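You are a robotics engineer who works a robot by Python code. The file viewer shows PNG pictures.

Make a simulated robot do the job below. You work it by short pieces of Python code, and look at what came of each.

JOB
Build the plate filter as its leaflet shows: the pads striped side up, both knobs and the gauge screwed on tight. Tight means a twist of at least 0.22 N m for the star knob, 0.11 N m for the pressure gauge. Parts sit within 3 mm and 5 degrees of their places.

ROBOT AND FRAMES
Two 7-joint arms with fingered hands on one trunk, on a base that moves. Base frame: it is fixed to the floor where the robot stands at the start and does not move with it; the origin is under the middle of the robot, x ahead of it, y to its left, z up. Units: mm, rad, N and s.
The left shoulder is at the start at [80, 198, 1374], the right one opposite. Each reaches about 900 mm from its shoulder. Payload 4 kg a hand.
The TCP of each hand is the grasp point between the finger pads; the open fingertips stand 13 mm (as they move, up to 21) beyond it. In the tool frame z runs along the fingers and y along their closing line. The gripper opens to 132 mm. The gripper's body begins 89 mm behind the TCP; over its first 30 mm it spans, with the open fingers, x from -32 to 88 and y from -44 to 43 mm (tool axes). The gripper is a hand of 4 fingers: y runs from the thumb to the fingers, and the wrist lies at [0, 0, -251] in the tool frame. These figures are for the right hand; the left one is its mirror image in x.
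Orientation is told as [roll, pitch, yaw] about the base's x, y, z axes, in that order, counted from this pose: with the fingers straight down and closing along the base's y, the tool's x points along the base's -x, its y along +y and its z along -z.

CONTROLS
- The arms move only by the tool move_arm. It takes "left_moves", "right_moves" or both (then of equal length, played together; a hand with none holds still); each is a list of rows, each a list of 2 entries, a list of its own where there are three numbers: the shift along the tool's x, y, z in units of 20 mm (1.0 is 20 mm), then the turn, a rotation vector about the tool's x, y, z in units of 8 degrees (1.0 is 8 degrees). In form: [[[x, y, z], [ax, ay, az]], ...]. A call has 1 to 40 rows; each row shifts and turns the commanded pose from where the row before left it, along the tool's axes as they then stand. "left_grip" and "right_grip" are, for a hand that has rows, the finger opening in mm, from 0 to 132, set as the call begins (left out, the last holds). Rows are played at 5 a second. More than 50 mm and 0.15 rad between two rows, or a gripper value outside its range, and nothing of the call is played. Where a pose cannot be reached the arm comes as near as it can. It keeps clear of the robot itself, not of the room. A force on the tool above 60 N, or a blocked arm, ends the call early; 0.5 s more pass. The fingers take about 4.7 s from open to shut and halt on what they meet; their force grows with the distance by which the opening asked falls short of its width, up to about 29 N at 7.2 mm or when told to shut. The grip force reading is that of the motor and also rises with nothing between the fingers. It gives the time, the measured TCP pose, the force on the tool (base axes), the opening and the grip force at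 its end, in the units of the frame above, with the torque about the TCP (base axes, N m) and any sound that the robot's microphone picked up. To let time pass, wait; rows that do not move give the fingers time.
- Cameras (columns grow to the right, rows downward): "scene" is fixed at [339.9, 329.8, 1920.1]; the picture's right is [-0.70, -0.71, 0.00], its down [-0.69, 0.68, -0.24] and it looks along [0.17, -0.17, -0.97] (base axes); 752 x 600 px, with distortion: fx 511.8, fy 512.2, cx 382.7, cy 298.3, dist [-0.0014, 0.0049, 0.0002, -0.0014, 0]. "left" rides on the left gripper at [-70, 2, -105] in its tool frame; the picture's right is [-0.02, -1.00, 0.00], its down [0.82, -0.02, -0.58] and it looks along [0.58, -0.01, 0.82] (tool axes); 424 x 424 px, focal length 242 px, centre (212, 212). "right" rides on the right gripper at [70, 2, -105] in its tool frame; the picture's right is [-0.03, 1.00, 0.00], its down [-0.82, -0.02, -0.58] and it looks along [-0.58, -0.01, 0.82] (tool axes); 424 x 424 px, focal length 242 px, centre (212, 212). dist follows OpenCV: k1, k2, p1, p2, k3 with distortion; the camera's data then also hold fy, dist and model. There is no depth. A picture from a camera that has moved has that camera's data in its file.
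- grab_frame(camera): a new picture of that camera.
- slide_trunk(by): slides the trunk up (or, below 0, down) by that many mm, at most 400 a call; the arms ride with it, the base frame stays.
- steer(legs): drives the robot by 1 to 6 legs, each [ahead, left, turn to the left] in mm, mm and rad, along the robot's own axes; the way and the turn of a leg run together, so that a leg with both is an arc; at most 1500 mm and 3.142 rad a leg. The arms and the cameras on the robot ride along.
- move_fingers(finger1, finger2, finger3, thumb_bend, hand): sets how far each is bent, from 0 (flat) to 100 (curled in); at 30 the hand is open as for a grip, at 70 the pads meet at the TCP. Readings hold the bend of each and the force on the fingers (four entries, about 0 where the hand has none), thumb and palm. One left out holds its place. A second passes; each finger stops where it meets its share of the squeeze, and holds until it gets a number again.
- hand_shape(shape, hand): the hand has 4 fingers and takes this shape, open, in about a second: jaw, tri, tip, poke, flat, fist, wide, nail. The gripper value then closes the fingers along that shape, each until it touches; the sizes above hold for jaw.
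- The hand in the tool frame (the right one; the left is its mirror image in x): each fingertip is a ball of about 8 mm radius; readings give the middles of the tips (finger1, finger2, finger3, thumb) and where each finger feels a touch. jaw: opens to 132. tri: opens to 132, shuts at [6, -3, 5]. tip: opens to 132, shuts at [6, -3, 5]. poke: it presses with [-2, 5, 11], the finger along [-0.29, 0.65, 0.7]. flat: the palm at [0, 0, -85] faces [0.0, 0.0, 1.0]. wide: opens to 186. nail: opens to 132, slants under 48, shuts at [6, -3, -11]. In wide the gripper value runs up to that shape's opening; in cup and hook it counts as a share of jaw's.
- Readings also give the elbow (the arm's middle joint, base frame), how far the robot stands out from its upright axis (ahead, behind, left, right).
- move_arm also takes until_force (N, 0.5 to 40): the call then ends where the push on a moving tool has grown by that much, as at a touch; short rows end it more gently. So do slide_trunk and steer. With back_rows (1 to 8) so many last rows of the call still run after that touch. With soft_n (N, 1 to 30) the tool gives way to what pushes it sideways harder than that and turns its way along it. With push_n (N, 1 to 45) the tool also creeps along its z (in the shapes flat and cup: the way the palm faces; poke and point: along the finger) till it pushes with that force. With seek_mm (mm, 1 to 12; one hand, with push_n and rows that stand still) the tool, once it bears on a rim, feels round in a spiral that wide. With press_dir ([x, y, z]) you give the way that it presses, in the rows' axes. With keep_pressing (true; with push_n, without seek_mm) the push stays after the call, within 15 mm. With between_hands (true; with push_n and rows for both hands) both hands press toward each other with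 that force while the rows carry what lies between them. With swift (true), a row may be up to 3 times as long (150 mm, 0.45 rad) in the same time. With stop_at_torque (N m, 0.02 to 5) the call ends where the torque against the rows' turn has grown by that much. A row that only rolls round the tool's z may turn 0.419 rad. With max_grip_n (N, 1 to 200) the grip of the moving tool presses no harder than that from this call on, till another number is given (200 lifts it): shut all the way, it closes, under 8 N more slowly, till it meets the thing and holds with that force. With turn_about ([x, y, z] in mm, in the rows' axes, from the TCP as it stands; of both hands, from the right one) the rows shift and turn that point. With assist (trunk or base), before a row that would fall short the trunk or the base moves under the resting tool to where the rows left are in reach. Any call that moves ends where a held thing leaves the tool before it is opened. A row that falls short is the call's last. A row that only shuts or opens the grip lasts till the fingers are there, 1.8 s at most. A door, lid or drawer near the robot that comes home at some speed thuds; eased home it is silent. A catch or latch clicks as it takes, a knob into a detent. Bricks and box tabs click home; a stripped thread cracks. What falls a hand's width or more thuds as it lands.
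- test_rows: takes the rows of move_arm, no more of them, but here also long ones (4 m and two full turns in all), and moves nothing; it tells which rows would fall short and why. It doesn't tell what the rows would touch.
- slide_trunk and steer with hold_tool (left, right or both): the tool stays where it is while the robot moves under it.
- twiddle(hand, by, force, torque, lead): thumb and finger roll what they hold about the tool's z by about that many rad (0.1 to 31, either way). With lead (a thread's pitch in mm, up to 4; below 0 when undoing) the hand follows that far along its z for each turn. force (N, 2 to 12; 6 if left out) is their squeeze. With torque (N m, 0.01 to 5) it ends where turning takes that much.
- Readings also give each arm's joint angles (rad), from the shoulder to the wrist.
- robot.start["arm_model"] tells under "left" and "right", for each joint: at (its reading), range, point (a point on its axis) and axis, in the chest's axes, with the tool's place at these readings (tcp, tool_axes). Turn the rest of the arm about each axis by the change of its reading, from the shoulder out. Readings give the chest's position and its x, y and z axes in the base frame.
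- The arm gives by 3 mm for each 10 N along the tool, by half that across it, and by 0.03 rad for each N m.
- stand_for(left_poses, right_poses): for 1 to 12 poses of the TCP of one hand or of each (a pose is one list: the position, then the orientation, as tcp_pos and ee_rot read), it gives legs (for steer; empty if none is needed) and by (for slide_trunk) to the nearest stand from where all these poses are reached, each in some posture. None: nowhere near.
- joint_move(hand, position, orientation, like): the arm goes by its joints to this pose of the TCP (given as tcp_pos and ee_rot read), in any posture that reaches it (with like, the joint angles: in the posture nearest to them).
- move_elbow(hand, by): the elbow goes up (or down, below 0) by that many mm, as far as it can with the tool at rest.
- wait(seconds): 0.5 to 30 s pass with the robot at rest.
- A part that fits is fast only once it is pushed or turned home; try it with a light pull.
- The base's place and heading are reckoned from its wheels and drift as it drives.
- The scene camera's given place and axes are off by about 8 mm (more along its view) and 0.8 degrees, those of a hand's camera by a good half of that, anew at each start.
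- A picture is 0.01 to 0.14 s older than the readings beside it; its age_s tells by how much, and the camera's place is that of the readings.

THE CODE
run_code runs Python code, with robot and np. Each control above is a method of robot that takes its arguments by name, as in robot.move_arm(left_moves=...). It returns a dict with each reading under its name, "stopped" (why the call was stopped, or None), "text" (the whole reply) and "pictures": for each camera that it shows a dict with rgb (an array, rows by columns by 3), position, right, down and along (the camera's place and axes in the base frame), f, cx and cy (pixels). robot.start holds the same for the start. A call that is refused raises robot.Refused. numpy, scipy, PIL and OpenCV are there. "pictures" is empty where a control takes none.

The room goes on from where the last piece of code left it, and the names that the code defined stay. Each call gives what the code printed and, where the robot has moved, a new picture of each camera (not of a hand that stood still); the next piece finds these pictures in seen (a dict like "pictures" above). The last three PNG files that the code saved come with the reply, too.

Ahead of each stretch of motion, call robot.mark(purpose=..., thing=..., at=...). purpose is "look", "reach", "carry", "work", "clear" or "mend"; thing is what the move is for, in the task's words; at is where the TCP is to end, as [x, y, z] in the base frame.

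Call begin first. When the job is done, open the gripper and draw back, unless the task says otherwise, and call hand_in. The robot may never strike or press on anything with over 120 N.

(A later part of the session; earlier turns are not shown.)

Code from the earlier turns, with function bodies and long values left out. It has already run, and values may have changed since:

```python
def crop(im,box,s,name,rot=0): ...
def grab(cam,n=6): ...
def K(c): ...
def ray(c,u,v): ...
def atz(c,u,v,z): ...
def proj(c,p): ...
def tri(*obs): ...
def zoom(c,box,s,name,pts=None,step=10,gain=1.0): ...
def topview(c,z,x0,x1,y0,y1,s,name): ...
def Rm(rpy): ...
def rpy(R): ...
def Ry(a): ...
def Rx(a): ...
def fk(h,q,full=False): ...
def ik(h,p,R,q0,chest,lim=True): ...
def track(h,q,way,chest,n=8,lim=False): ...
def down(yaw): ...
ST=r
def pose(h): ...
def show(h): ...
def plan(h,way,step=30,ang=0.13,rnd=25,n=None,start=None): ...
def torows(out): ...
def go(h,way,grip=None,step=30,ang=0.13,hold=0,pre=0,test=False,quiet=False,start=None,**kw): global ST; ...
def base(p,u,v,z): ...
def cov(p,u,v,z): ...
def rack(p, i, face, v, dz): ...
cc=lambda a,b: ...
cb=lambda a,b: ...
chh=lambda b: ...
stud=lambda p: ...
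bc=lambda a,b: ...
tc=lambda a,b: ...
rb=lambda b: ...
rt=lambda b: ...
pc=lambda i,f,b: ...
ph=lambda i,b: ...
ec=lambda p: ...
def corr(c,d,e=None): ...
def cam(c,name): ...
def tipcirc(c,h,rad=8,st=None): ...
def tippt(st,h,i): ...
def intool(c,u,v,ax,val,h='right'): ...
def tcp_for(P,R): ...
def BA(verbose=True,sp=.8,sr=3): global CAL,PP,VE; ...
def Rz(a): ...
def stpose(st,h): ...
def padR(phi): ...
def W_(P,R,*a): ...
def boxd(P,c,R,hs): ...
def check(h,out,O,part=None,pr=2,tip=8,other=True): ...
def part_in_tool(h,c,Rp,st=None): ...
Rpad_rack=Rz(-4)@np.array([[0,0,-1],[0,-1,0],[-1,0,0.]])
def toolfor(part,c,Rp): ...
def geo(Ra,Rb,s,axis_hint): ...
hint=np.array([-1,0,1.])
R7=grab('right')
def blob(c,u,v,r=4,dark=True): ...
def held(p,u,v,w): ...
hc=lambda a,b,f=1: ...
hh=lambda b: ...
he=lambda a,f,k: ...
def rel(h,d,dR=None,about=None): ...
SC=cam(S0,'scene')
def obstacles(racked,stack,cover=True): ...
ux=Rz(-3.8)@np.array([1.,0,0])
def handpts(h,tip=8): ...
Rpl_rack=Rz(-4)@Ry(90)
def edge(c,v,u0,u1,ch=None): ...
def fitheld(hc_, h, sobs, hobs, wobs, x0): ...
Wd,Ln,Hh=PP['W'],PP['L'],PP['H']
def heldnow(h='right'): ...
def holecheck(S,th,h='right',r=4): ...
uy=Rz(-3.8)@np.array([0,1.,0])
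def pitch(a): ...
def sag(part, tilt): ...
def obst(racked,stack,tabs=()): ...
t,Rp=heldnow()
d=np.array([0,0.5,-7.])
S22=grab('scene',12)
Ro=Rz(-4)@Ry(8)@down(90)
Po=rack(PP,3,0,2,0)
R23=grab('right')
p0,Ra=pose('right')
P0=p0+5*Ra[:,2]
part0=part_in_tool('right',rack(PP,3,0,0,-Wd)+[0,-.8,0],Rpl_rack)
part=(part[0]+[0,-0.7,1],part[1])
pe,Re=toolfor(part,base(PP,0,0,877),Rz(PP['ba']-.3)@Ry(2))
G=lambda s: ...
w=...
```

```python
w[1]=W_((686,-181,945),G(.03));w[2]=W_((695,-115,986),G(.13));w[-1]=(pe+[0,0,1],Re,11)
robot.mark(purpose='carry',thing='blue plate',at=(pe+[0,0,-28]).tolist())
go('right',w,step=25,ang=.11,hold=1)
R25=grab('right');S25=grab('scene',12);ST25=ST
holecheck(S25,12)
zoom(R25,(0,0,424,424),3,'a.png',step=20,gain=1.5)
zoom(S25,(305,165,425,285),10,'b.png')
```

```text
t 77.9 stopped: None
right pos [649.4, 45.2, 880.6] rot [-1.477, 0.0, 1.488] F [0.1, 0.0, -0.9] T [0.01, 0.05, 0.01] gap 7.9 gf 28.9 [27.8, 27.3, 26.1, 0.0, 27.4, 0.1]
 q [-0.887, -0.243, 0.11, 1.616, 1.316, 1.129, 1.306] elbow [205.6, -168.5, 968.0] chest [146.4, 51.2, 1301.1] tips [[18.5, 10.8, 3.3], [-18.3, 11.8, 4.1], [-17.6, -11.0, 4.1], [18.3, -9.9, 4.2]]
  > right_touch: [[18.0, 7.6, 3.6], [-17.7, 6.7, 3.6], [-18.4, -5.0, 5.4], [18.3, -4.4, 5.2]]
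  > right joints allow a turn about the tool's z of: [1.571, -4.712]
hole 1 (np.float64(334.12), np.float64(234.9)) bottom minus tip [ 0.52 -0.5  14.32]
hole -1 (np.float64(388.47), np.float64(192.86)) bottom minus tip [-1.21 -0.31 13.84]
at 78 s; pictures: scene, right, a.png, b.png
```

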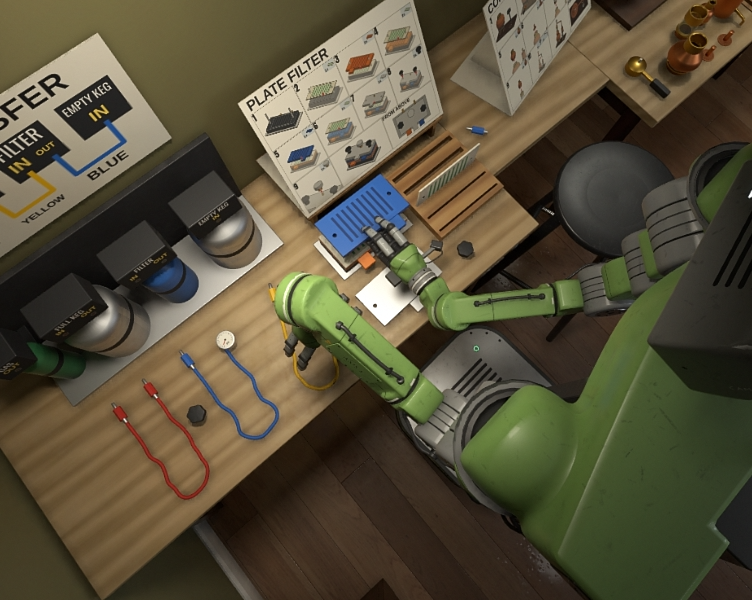

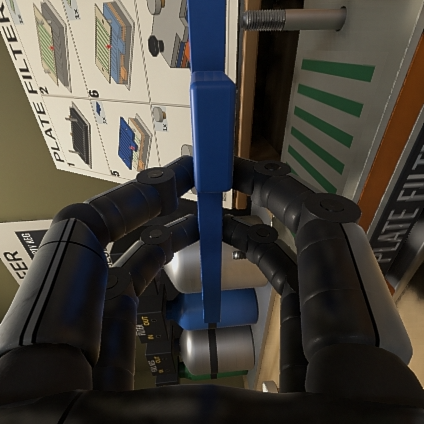

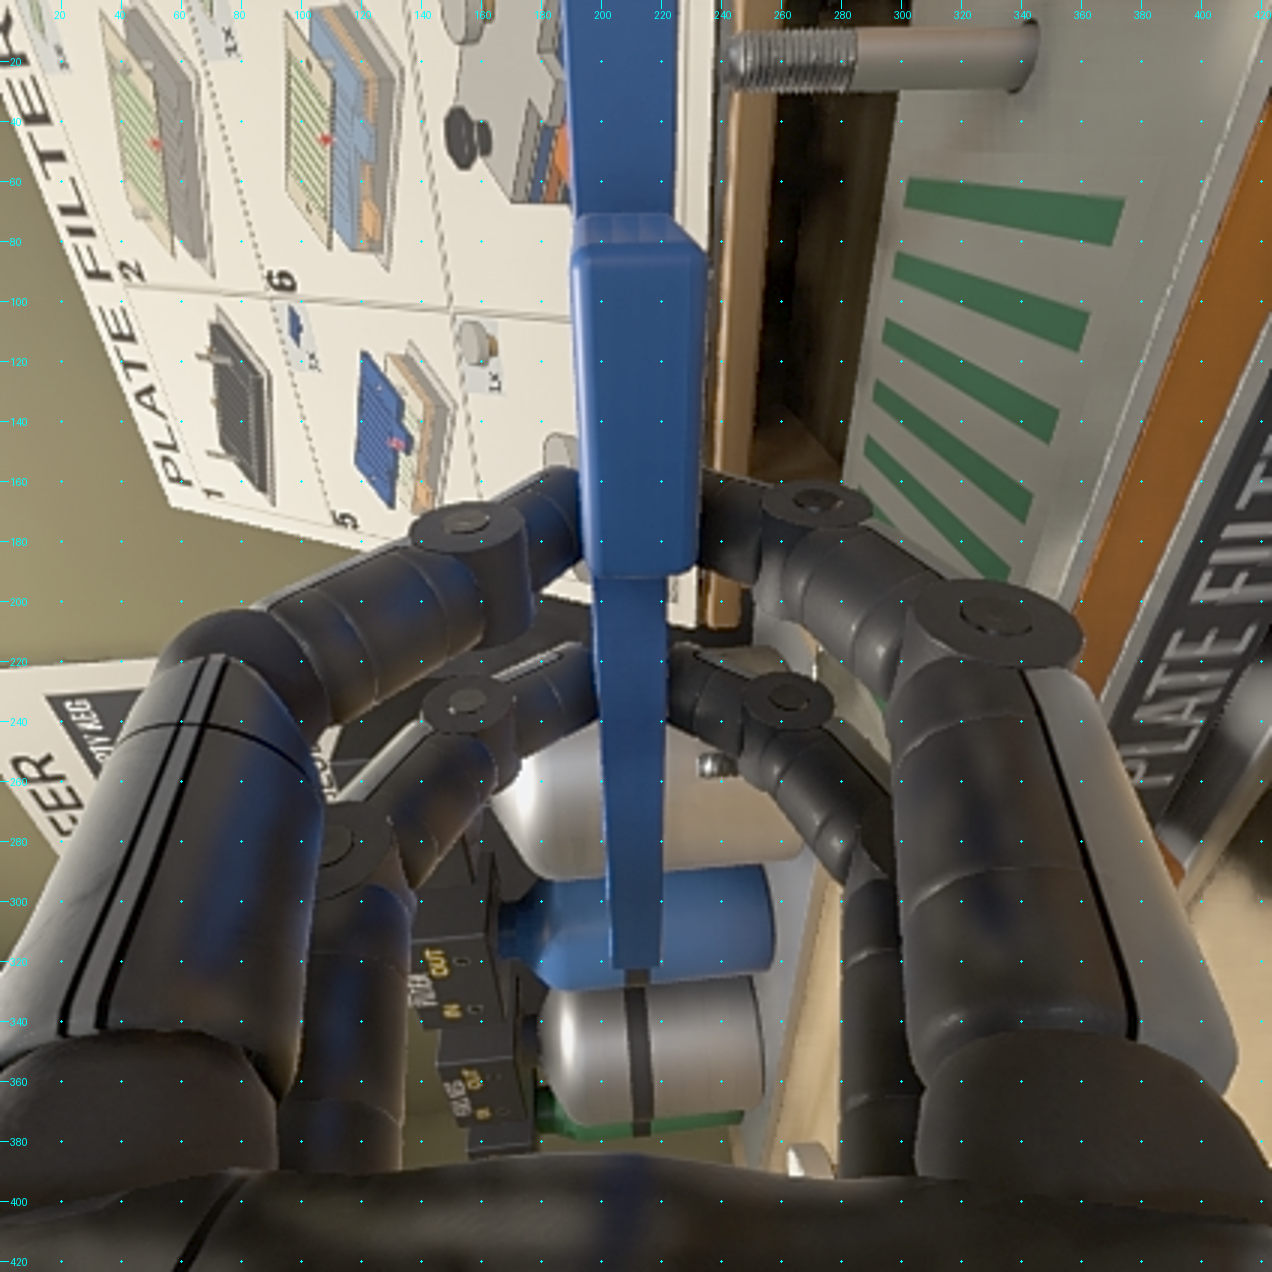

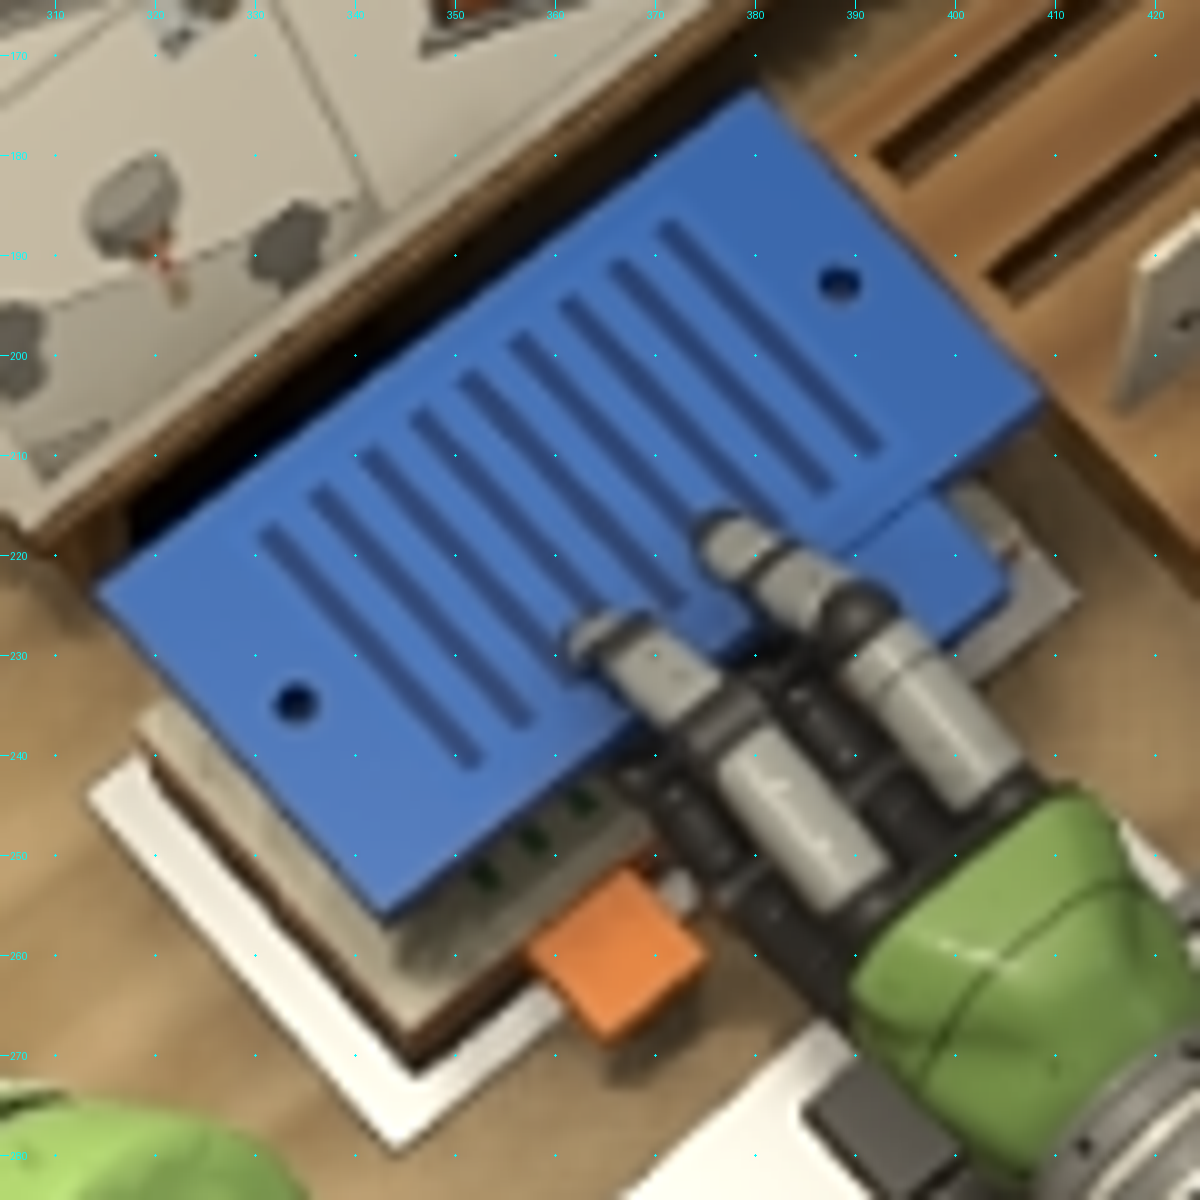

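```python
t,Rp=heldnow()
go('right',[rel('right',[-0.1,0.4,-8],Rz(.6),t),rel('right',[-0.3,0.4,-28],Rz(.6),t)],step=3.5,until_force=3)
R26=grab('right');S26=grab('scene',12);ST26=ST
t,Rp=heldnow()
zoom(S26,(305,165,425,285),8,'b.png',pts=proj(SC,[base(PP,a*Wd,b*Ln,t[2]+6-a*2.1) for a in(1,-1) for b in(1,-1)]))
```

```text
t 80.1 stopped: None
right pos [649.5, 45.0, 856.1] rot [-1.484, -0.001, 1.504] F [-0.5, 0.5, -1.6] T [-0.01, 0.06, -0.05] gap 8.0 gf 29.4 [28.2, 26.9, 25.6, 0.0, 28.1, 0.1]
 q [-0.88, -0.208, 0.068, 1.536, 1.251, 1.103, 1.428] elbow [210.2, -164.2, 964.5] chest [146.1, 51.2, 1301.0] tips [[18.5, 10.8, 3.3], [-18.3, 11.8, 4.1], [-17.6, -11.0, 4.1], [18.3, -9.9, 4.2]]
  > right_touch: [[17.9, 7.1, 4.5], [-18.0, 7.3, 4.3], [-18.4, -6.3, 5.1], [18.0, -5.0, 4.6]]
  > right joints allow a turn about the tool's z of: [1.571, -4.538]
at 80 s; pictures: scene, right, b.png
```

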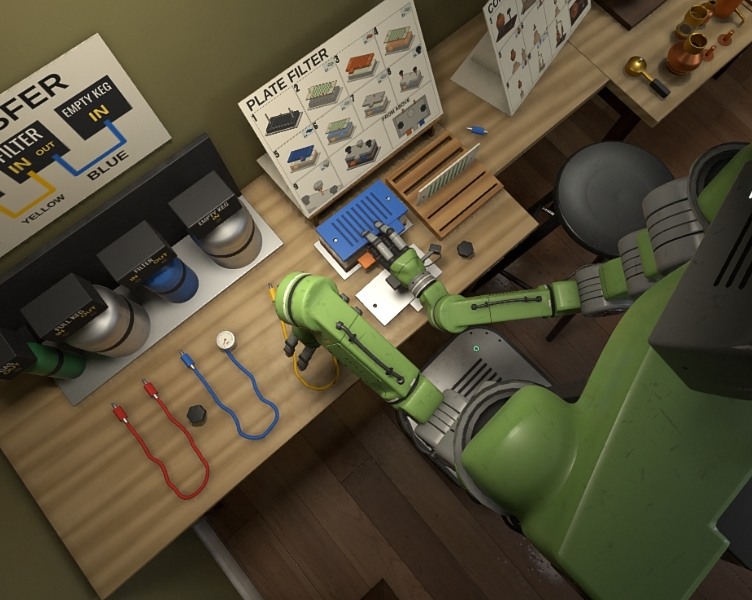

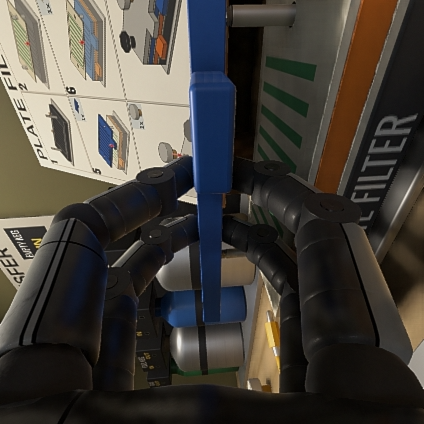

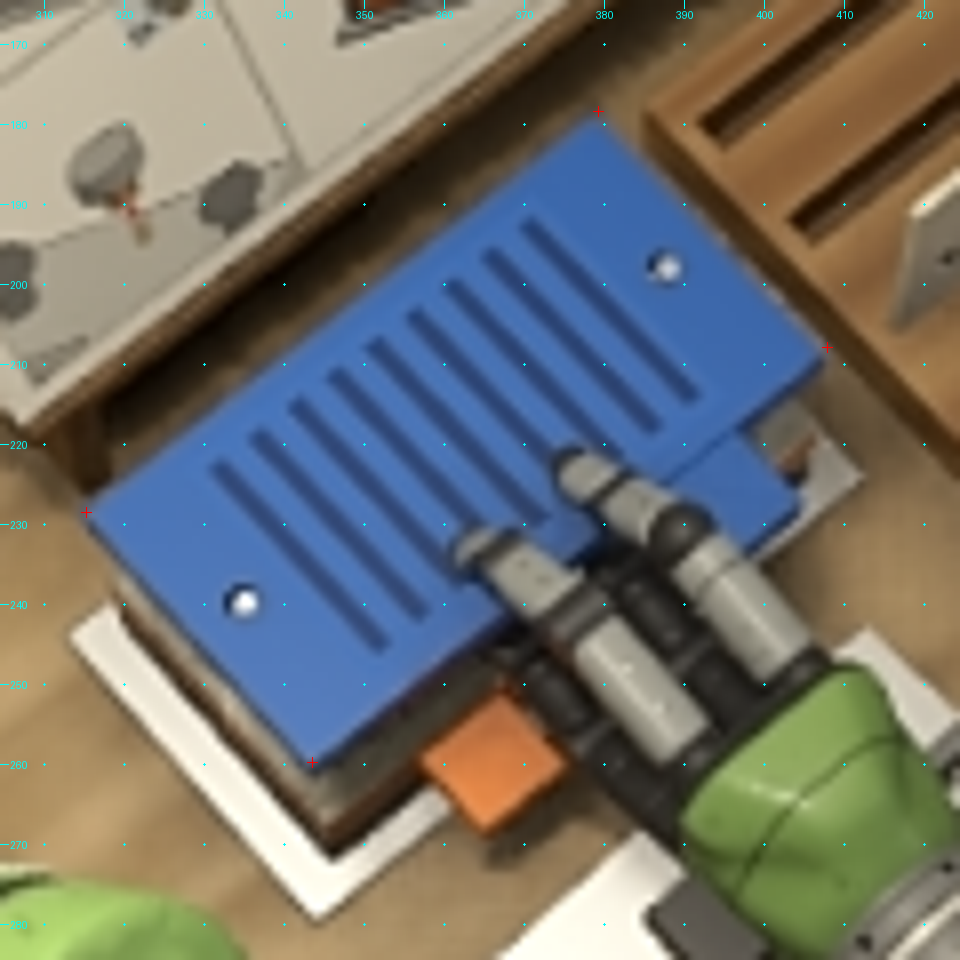

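```python
d=np.array([-0.3,-0.5,-5.])
w=[rel('right',d,pitch(2.5),t)+(1.2,),rel('right',d-ux*16-uy*1+[0,0,-5],pitch(7),t)+(7,),rel('right',d-ux*32-uy*1+[0,0,-6],pitch(12),t)+(10,)]
check('right',plan('right',w),obst([2],810,[(46,800)]),tip=16)
robot.mark(purpose='clear',thing='blue plate',at=w[-1][0].tolist())
go('right',w,grip=16,hold=1)
R27=grab('right');S27=grab('scene',12)
zoom(S27,(305,120,515,290),6,'b.png',pts=proj(SC,[base(PP,a*Wd,b*Ln,821.4) for a in(1,-1) for b in(1,-1)]+[rack(PP,i,0,b*Ln,0) for i in(2,) for b in(1,-1)]))
```

```text
0 [650.  45. 856.]  hand:stab46 2 [-0.87 -0.21  0.07  1.54  1.26  1.09  1.43] 0.0
1 [649.  45. 855.]  hand:stab46 2 [-0.87 -0.22  0.07  1.55  1.28  1.09  1.41] 0.0
2 [649.  45. 854.]  hand:stab46 2 [-0.87 -0.22  0.08  1.55  1.31  1.08  1.39] 0.0
3 [648.  45. 853.]  hand:stab46 3 [-0.87 -0.23  0.09  1.57  1.34  1.09  1.36] 0.0
4 [642.  45. 852.]  hand:stab46 5 [-0.88 -0.25  0.1   1.59  1.39  1.1   1.31] 0.0
5 [636.  45. 852.]  hand:stab46 8 [-0.9  -0.27  0.12  1.62  1.44  1.12  1.25] 0.0
6 [628.  45. 852.]  hand:stab46 12 [-0.91 -0.3   0.14  1.66  1.51  1.15  1.18] 0.0
7 [619.  46. 854.]  hand:stab46 17 [-0.93 -0.33  0.17  1.71  1.58  1.2   1.09] 0.0
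t 82.0 stopped: None
right pos [617.6, 45.4, 852.9] rot [-1.274, 0.003, 1.504] F [0.1, 0.3, -0.9] T [0.0, -0.02, 0.02] gap 17.1 gf 0.0 [0.0, 0.1, 0.0, 0.0, 0.0, 0.1]
 q [-0.942, -0.33, 0.168, 1.702, 1.566, 1.206, 1.093] elbow [198.2, -185.0, 968.6] chest [145.9, 51.0, 1301.1] tips [[17.9, 15.2, 4.7], [-17.6, 15.1, 4.5], [-18.6, -14.5, 5.0], [18.0, -15.1, 5.0]]
  > right joints allow a turn about the tool's z of: [1.92, -4.189]
at 82 s; pictures: scene, right, b.png
```

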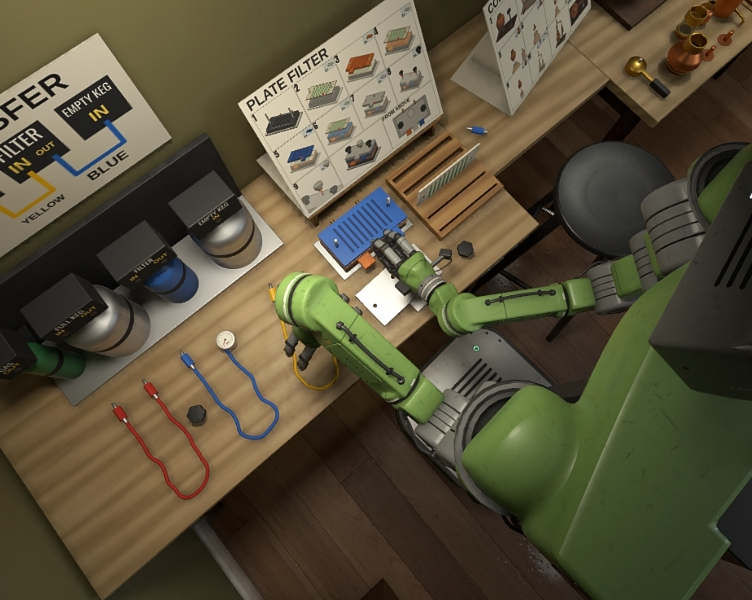

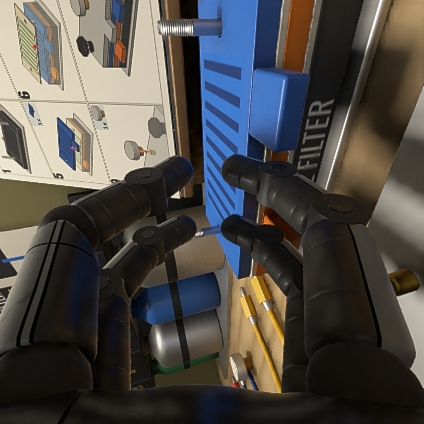

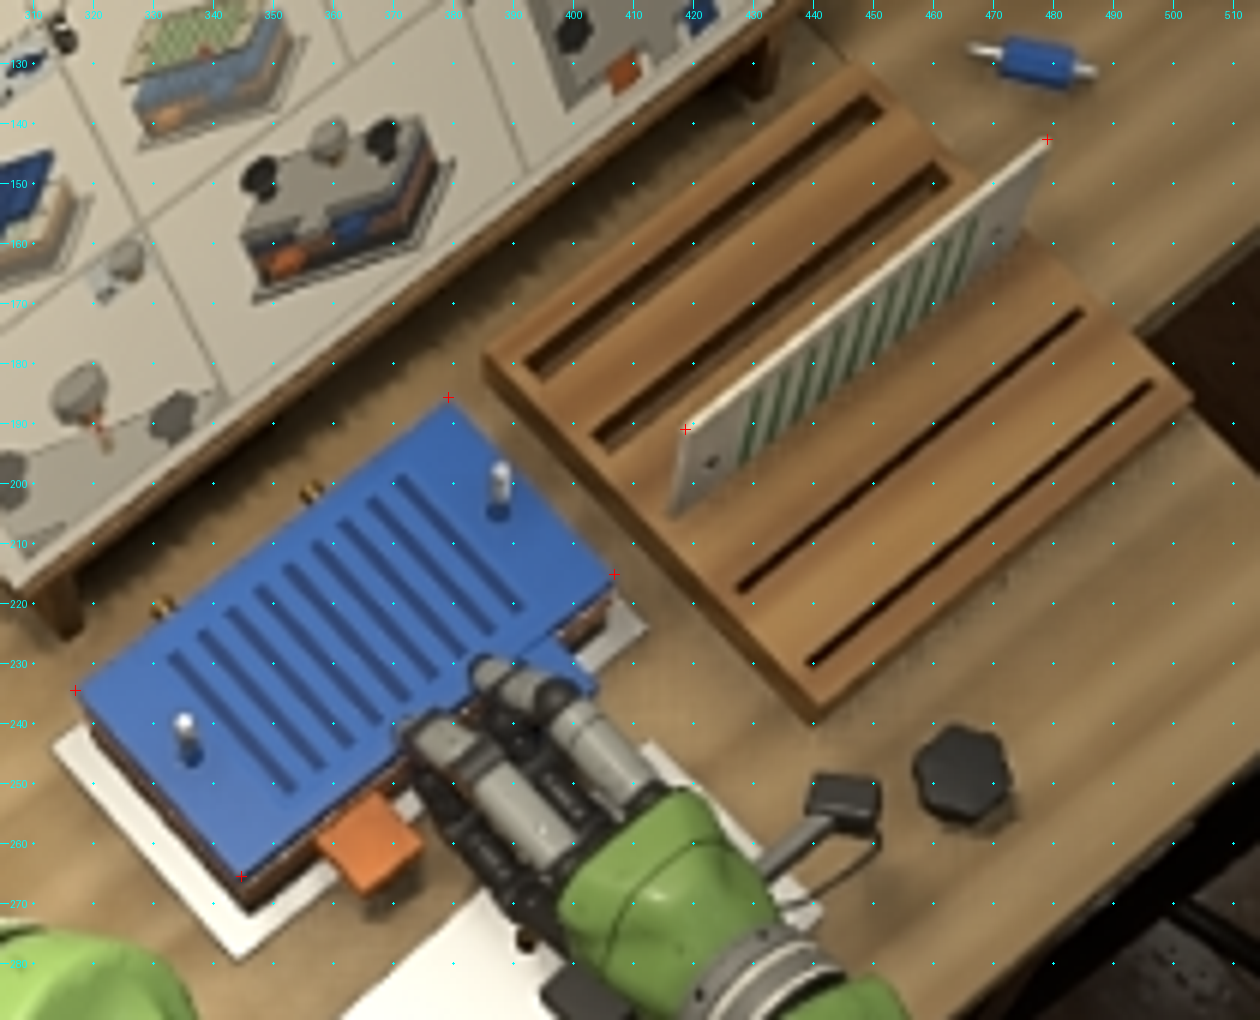

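```python
Pt=rack(PP,2,0,-2,0)+ux*1
Rg=padR(9)
p0,Ra=pose('right')
G=lambda s:geo(Ra,Rg,s,np.array([0,1.,0]))
w=[W_((619,38,878),G(.1)),W_((622,-12,912),G(.4)),W_((632,-110,918),G(.78)),W_(Pt+[0,3,32],Rg),W_(Pt+[0,0,13],Rg,12)]
check('right',plan('right',w)[::2],obst([2],821.4,[(46,800),(-46,815.5)]),tip=16)
robot.mark(purpose='reach',thing='third pad',at=tcp_for(Pt+[0,0,-12],Rg).tolist())
go('right',w,quiet=True)
go('right',[W_(Pt+[0,0,-12],Rg)],step=5,until_force=5,start=w[-1][:2])
R28=grab('right');ST28=ST
```

```text
0 [618.  45. 853.]  hand:stab-46 9 [-0.94 -0.33  0.17  1.7   1.57  1.2   1.08] 0.0
1 [616.  20. 893.]  hand:stab-46 43 [-0.8  -0.45  0.35  1.92  1.95  1.35  0.57] 0.0
2 [619. -19. 915.]  hand:rack2 68 [-0.57 -0.48  0.52  1.98  2.2   1.63  0.09] 0.0
3 [626. -74. 920.]  hand:rack2 43 [-0.29 -0.45  0.7   1.89  2.3   1.98 -0.35] 0.0
4 [ 632. -129.  918.]  hand:rack2 39 [-0.07 -0.38  0.88  1.66  2.26  2.29 -0.71] 0.0
5 [ 637. -181.  904.]  hand:rack2 26 [ 0.09 -0.29  0.97  1.41  2.21  2.44 -0.95] 0.0
6 [ 638. -194.  884.]  hand:rack2 9 [ 0.12 -0.26  0.92  1.37  2.24  2.4  -0.95] 0.0
t 86.2 stopped: None
right pos [637.4, -193.5, 856.7] rot [-0.155, -0.005, 1.503] F [-0.6, -0.3, -0.2] T [-0.04, -0.02, 0.0] gap 16.3 gf 0.0 [0.1, 0.0, 0.0, 0.0, 0.1, 0.1]
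 q [0.119, -0.23, 0.787, 1.435, 2.3, 2.321, -0.902] elbow [306.7, -158.6, 1014.1] chest [148.1, 50.5, 1300.7] tips [[18.5, 15.7, 5.1], [-18.0, 15.6, 5.2], [-18.6, -14.5, 5.0], [17.1, -16.1, 5.0]]
  > right joints allow a turn about the tool's z of: [4.014, -2.269]
at 86 s; pictures: scene, right
```

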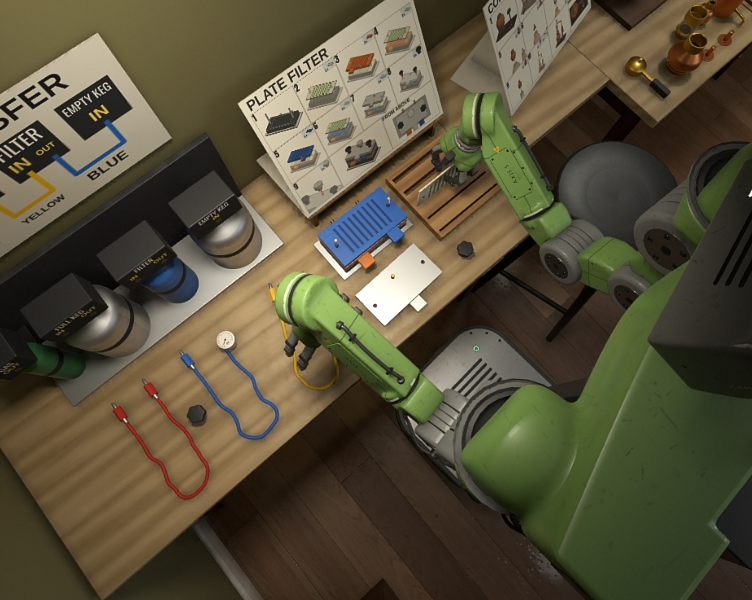

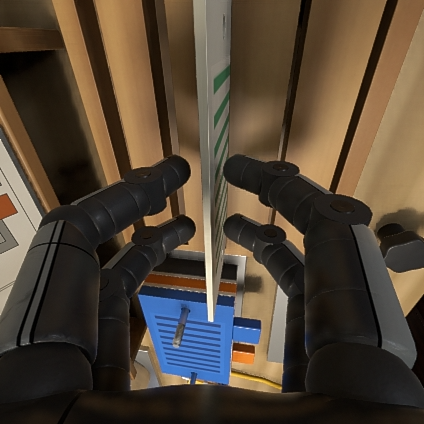

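```python
go('right',[rel('right',[-0.3,0,1])],grip=0,hold=4)
R29=grab('right');ST29=ST
p0,Ra=pose('right');P0=p0+5*Ra[:,2]
part0=part_in_tool('right',rack(PP,2,0,0,-Wd),Rpad_rack);print(part0)
part=sag(part0,3.4);part=(part[0]+[-1.5,-.5,0.3],part[1]);print(part)
pe,Re=toolfor(part,base(PP,-1,0,873),Rz(PP['ba']+.2)@Ry(6))
G=lambda s:geo(Ra,Re,s,hint)
w=[W_(P0+[0,0,29],Ra,12),W_((630,-180,932),G(.05)),W_((618,-130,980),G(.25)),W_((615,-50,998),G(.5)),W_((632,10,968),G(.75)),W_((651,38,903),G(.96)),(pe,Re,10)]
check('right',plan('right',w),obst([],821.4,[(46,800),(-46,815.5)]),part)
go('right',w,test=True)
```

```text
t 87.6 stopped: None
right pos [637.6, -193.7, 856.8] rot [-0.154, -0.005, 1.504] F [-0.5, -0.7, -0.3] T [-0.04, 0.11, 0.09] gap 0.7 gf 29.0 [24.1, 24.3, 22.5, 0.0, 25.0, 0.0]
 q [0.119, -0.227, 0.789, 1.429, 2.299, 2.323, -0.904] elbow [306.7, -158.6, 1014.1] chest [147.9, 50.4, 1300.7] tips [[17.6, 8.0, 3.6], [-18.4, 8.1, 4.2], [-17.7, -5.4, 4.5], [18.4, -5.9, 4.7]]
  > right_mean force: [-0.3, -0.34, 0.16]
  > right_touch: [[17.8, 3.0, 4.7], [-17.8, 2.9, 4.1], [-17.7, -0.9, 3.0], [17.8, -0.9, 4.6]]
  > right joints allow a turn about the tool's z of: [4.014, -2.269]
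(array([-1.83,  5.73, 39.66]), array([[ 0.  ,  1.  , -0.  ],
       [ 0.15,  0.  ,  0.99],
       [ 0.99, -0.01, -0.15]]))
(array([-3.34,  2.57, 40.22]), array([[ 0.  ,  1.  , -0.  ],
       [ 0.06,  0.  ,  1.  ],
       [ 1.  , -0.01, -0.06]]))
0 [ 638. -194.  857.]  hand:rack 58 part:rack -9 [ 0.12 -0.23  0.79  1.43  2.3   2.32 -0.91] 0.0
1 [ 638. -194.  868.]  hand:rack 70 part:rack -8 [ 0.12 -0.23  0.82  1.42  2.27  2.37 -0.94] 0.0
2 [ 637. -193.  881.]  hand:rack 82 part:rack 4 [ 0.12 -0.24  0.87  1.41  2.23  2.42 -0.97] 0.0
3 [ 635. -190.  900.]  hand:rack 101 part:rack 21 [ 0.09 -0.28  0.96  1.4   2.15  2.49 -1.04] 0.0
4 [ 631. -182.  926.]  hand:rack 126 part:stack 37 [ 0.04 -0.33  1.1   1.35  2.02  2.57 -1.15] 0.0
5 [ 628. -173.  943.]  hand:rod-1 136 part:stack 40 [-0.03 -0.38  1.2   1.31  1.92  2.6  -1.23] 0.0
6 [ 625. -163.  953.]  hand:rod-1 135 part:stack 43 [-0.11 -0.42  1.26  1.28  1.83  2.59 -1.28] 0.0
7 [ 623. -152.  962.]  hand:rod-1 134 part:stack 50 [-0.19 -0.45  1.32  1.25  1.74  2.59 -1.34] 0.0
8 [ 620. -142.  971.]  hand:rod-1 135 part:stack 58 [-0.26 -0.48  1.37  1.23  1.66  2.57 -1.39] 0.0
9 [ 618. -131.  980.]  hand:rod-1 137 part:stack 66 [-0.34 -0.51  1.41  1.2   1.59  2.56 -1.44] 0.0
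10 [ 616. -120.  986.]  hand:rod-1 136 part:rack 71 [-0.42 -0.53  1.43  1.18  1.53  2.53 -1.47] 0.0
11 [ 616. -107.  989.]  hand:rod-1 134 part:rack 73 [-0.49 -0.54  1.44  1.15  1.47  2.5  -1.5 ] 0.0
12 [615. -94. 991.]  hand:other 119 part:rack 76 [-0.57 -0.55  1.44  1.13  1.42  2.46 -1.52] 0.0
13 [614. -81. 994.]  hand:other 101 part:rack 80 [-0.63 -0.55  1.44  1.11  1.38  2.43 -1.55] 0.0
14 [614. -68. 997.]  hand:other 86 part:stack 84 [-0.7  -0.56  1.44  1.08  1.34  2.39 -1.58] 0.0
15 [613. -55. 999.]  hand:other 76 part:stack 87 [-0.76 -0.56  1.43  1.06  1.3   2.35 -1.61] 0.0
16 [614. -44. 998.]  hand:other 72 part:stack 88 [-0.81 -0.57  1.41  1.05  1.29  2.29 -1.63] 0.0
17 [616. -34. 994.]  hand:other 69 part:stack 87 [-0.84 -0.57  1.39  1.04  1.28  2.22 -1.64] 0.0
18 [618. -24. 989.]  hand:other 69 part:stack 86 [-0.88 -0.58  1.36  1.03  1.28  2.14 -1.65] 0.0
19 [621. -15. 984.]  hand:other 69 part:rod-1 81 [-0.91 -0.59  1.33  1.02  1.28  2.07 -1.66] 0.0
20 [623.  -5. 979.]  hand:other 66 part:rod-1 75 [-0.93 -0.6   1.31  1.01  1.29  1.98 -1.67] 0.0
21 [626.   4. 974.]  hand:other 64 part:rod-1 71 [-0.95 -0.62  1.29  1.01  1.29  1.9  -1.69] 0.0
22 [628.  12. 967.]  hand:other 64 part:rod-1 65 [-0.97 -0.63  1.27  1.01  1.3   1.81 -1.7 ] 0.0
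23 [632.  18. 955.]  hand:other 60 part:rod-1 58 [-0.97 -0.66  1.24  1.    1.31  1.7  -1.7 ] 0.0
24 [635.  23. 943.]  hand:other 52 part:rod-1 51 [-0.96 -0.68  1.22  1.    1.32  1.59 -1.7 ] 0.0
25 [639.  28. 931.]  hand:other 46 part:rod-1 44 [-0.95 -0.7   1.19  0.99  1.33  1.47 -1.7 ] 0.0
26 [642.  33. 918.]  hand:other 47 part:rod-1 38 [-0.93 -0.72  1.17  0.98  1.33  1.35 -1.7 ] 0.0
27 [645.  38. 906.]  hand:stab-46 45 part:rod-1 32 [-0.91 -0.73  1.15  0.97  1.33  1.24 -1.7 ] 0.0
28 [647.  41. 896.]  hand:stab-46 36 part:rod-1 26 [-0.89 -0.73  1.13  0.96  1.32  1.17 -1.69] 0.0
29 [648.  43. 886.]  hand:stab-46 27 part:rod-1 20 [-0.88 -0.72  1.11  0.95  1.31  1.12 -1.68] 0.0
30 [649.  45. 877.]  hand:stab-46 20 part:rod-1 13 [-0.87 -0.71  1.09  0.93  1.29  1.08 -1.66] 0.0
30 every row is in reach
right fingertips at the last pose, as now bent (base frame): [[656.0, 63.0, 885.0], [653.0, 27.0, 886.0], [651.0, 27.0, 872.0], [654.0, 63.0, 872.0]]
at 88 s; pictures: scene, right
```

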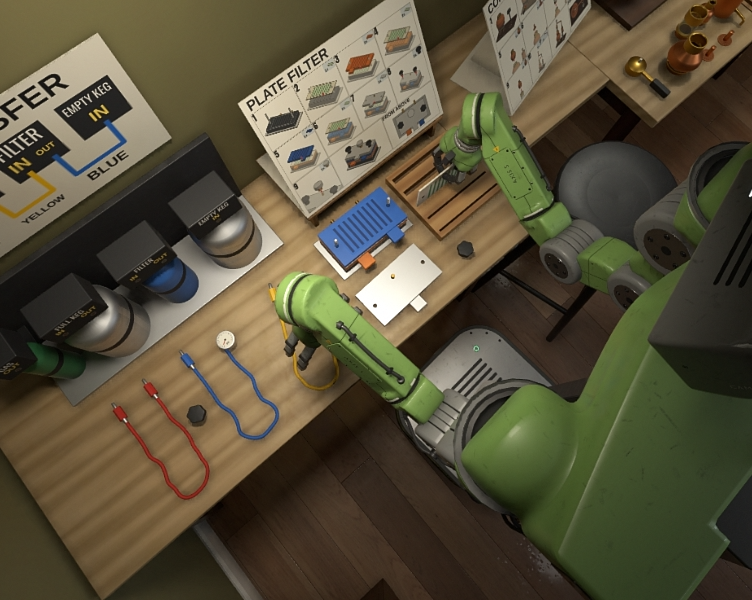

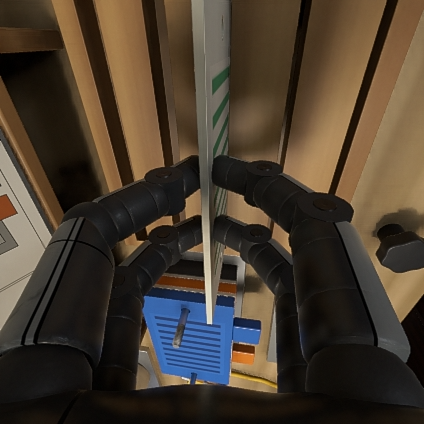

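```python
w=[W_(P0+[0,0,29],Ra,12),W_((630,-180,925),G(.05)),W_((620,-130,958),G(.25)),W_((618,-55,968),G(.5)),W_((632,5,945),G(.75)),W_((651,38,899),G(.96)),(pe,Re,10)]
robot.mark(purpose='carry',thing='third pad',at=(pe+[0,0,-22]).tolist())
go('right',w,hold=1)
R30=grab('right');S30=grab('scene',12);ST30=ST
holecheck(S30,3.8)
print([edge(R30,20,188,198),edge(R30,20,200,210),edge(R30,20,213,223)],[edge(R7,20,188,198),edge(R7,20,200,210),edge(R7,20,213,223)])
zoom(R30,(60,0,300,340),3,'a.png',gain=1.3)
zoom(S30,(305,165,425,285),8,'b.png')
```

```text
t 93.8 stopped: None
right pos [649.9, 43.7, 877.8] rot [1.41, -0.003, -1.643] F [-0.1, -0.4, 1.1] T [0.0, 0.01, -0.01] gap 1.1 gf 29.0 [28.0, 24.7, 24.1, 0.0, 28.7, 0.1]
 q [-0.871, -0.67, 1.0, 1.012, 1.306, 1.084, -1.696] elbow [214.5, -158.4, 1020.6] chest [147.5, 51.0, 1300.7] tips [[17.6, 8.0, 3.6], [-18.3, 6.5, 4.3], [-17.7, -5.4, 4.5], [18.4, -5.3, 4.3]]
  > right_touch: [[19.6, 4.2, 5.1], [-18.1, 2.7, 4.1], [-18.8, -0.6, 4.2], [17.9, 0.5, 3.6]]
  > right joints allow a turn about the tool's z of: [4.887, -1.571]
hole 1 (np.float64(333.97), np.float64(236.07)) bottom minus tip [ 1.82 -0.27 13.87]
hole -1 (np.float64(388.05), np.float64(194.55)) bottom minus tip [-0.65  0.26 13.79]
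[191.46, 210.11, 222.51] [193.31, 205.14, 218.54]
at 94 s; pictures: scene, right, a.png, b.png
```

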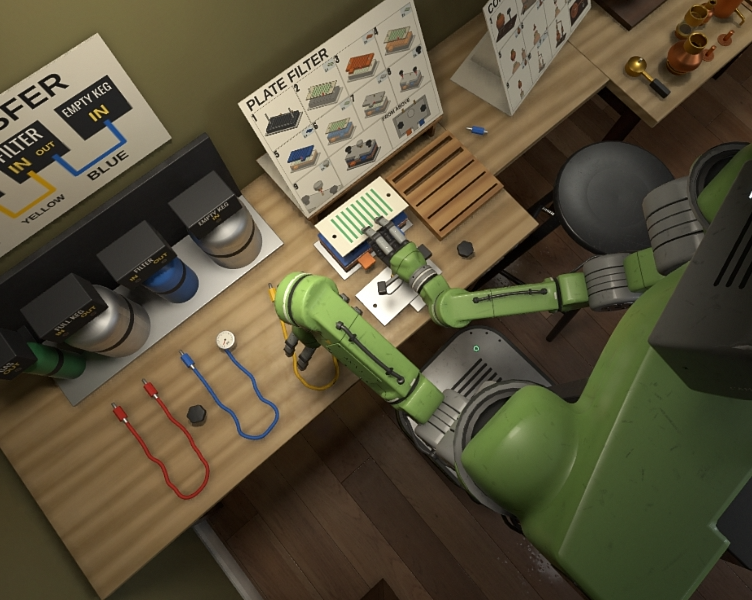

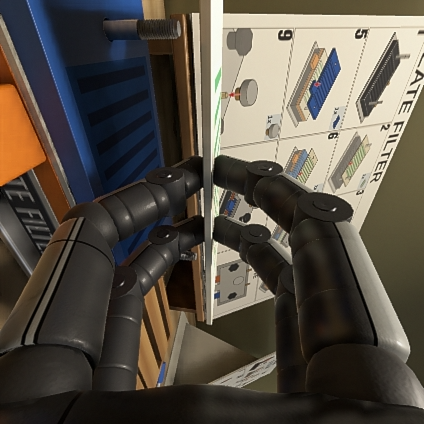

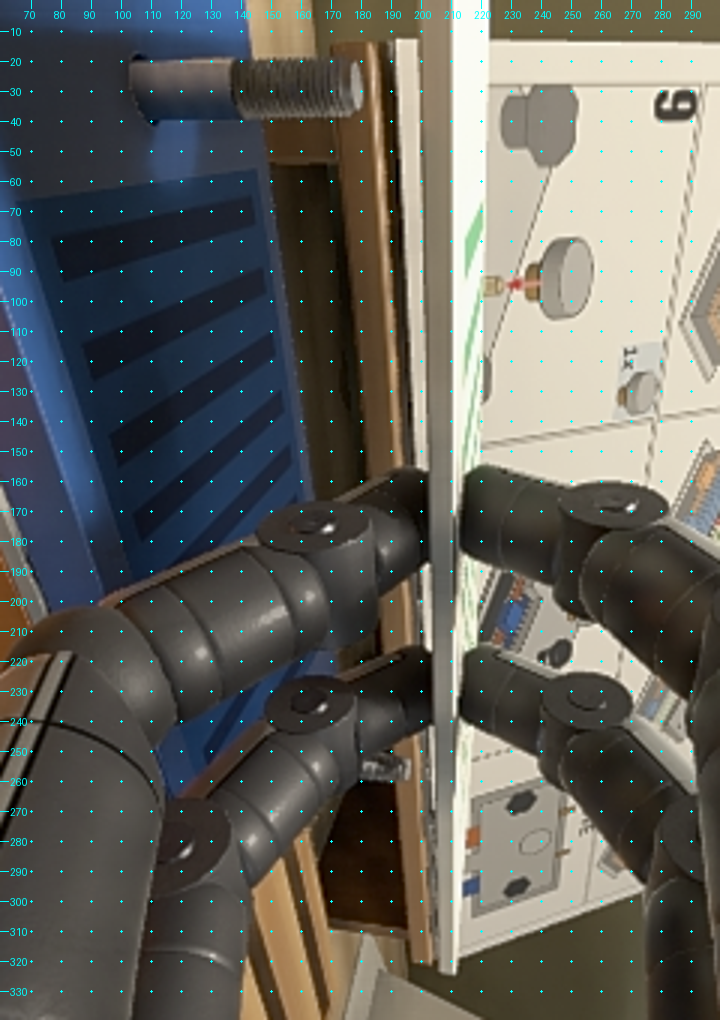

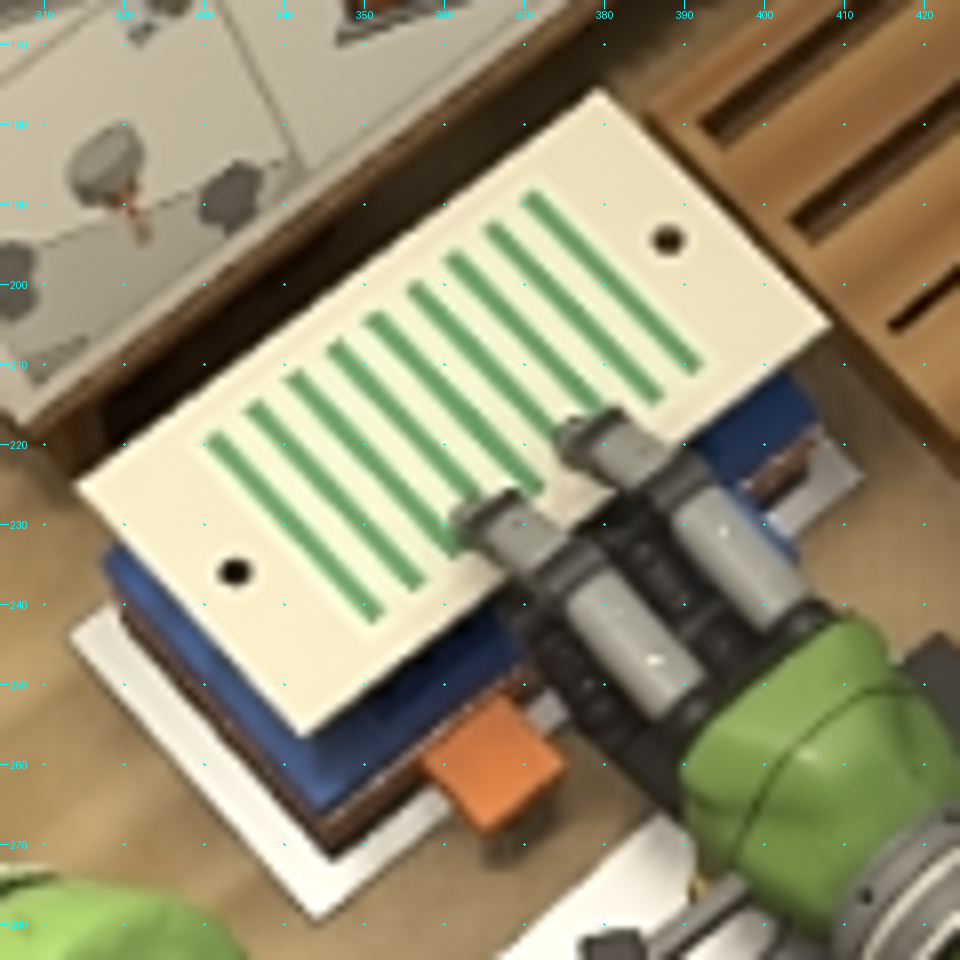

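```python
t,Rp=heldnow()
dR=Rz(.68)@Rx(-.4)
go('right',[rel('right',[-0.4,0.2,-8],dR,t),rel('right',[-0.5,0.2,-22],dR,t)],step=3.2,until_force=2.5)
R31=grab('right');S31=grab('scene',12);ST31=ST
t,Rp=heldnow()
zoom(S31,(305,165,425,285),8,'b.png',pts=proj(SC,[base(PP,a*Wd,b*Ln,t[2]+2-a*5) for a in(1,-1) for b in(1,-1)]))
zoom(R31,(60,0,300,340),3,'a.png',gain=1.3)
```

```text
t 95.7 stopped: None
right pos [649.0, 43.2, 857.3] rot [1.411, -0.019, -1.634] F [-0.6, 0.8, -1.0] T [-0.01, -0.02, -0.01] gap 1.6 gf 29.3 [29.4, 25.0, 24.1, 0.1, 30.5, 0.0]
 q [-0.869, -0.625, 0.944, 0.967, 1.267, 1.073, -1.642] elbow [218.7, -156.4, 1014.6] chest [147.3, 51.0, 1300.8] tips [[17.6, 8.0, 3.6], [-18.3, 6.5, 4.3], [-17.7, -5.4, 4.5], [18.4, -5.3, 4.3]]
  > right_touch: [[18.6, 3.9, 3.9], [-18.9, 2.4, 3.8], [-19.7, -0.7, 4.2], [17.7, -0.3, 3.1]]
  > right joints allow a turn about the tool's z of: [4.712, -1.571]
at 96 s; pictures: scene, right, b.png, a.png
```

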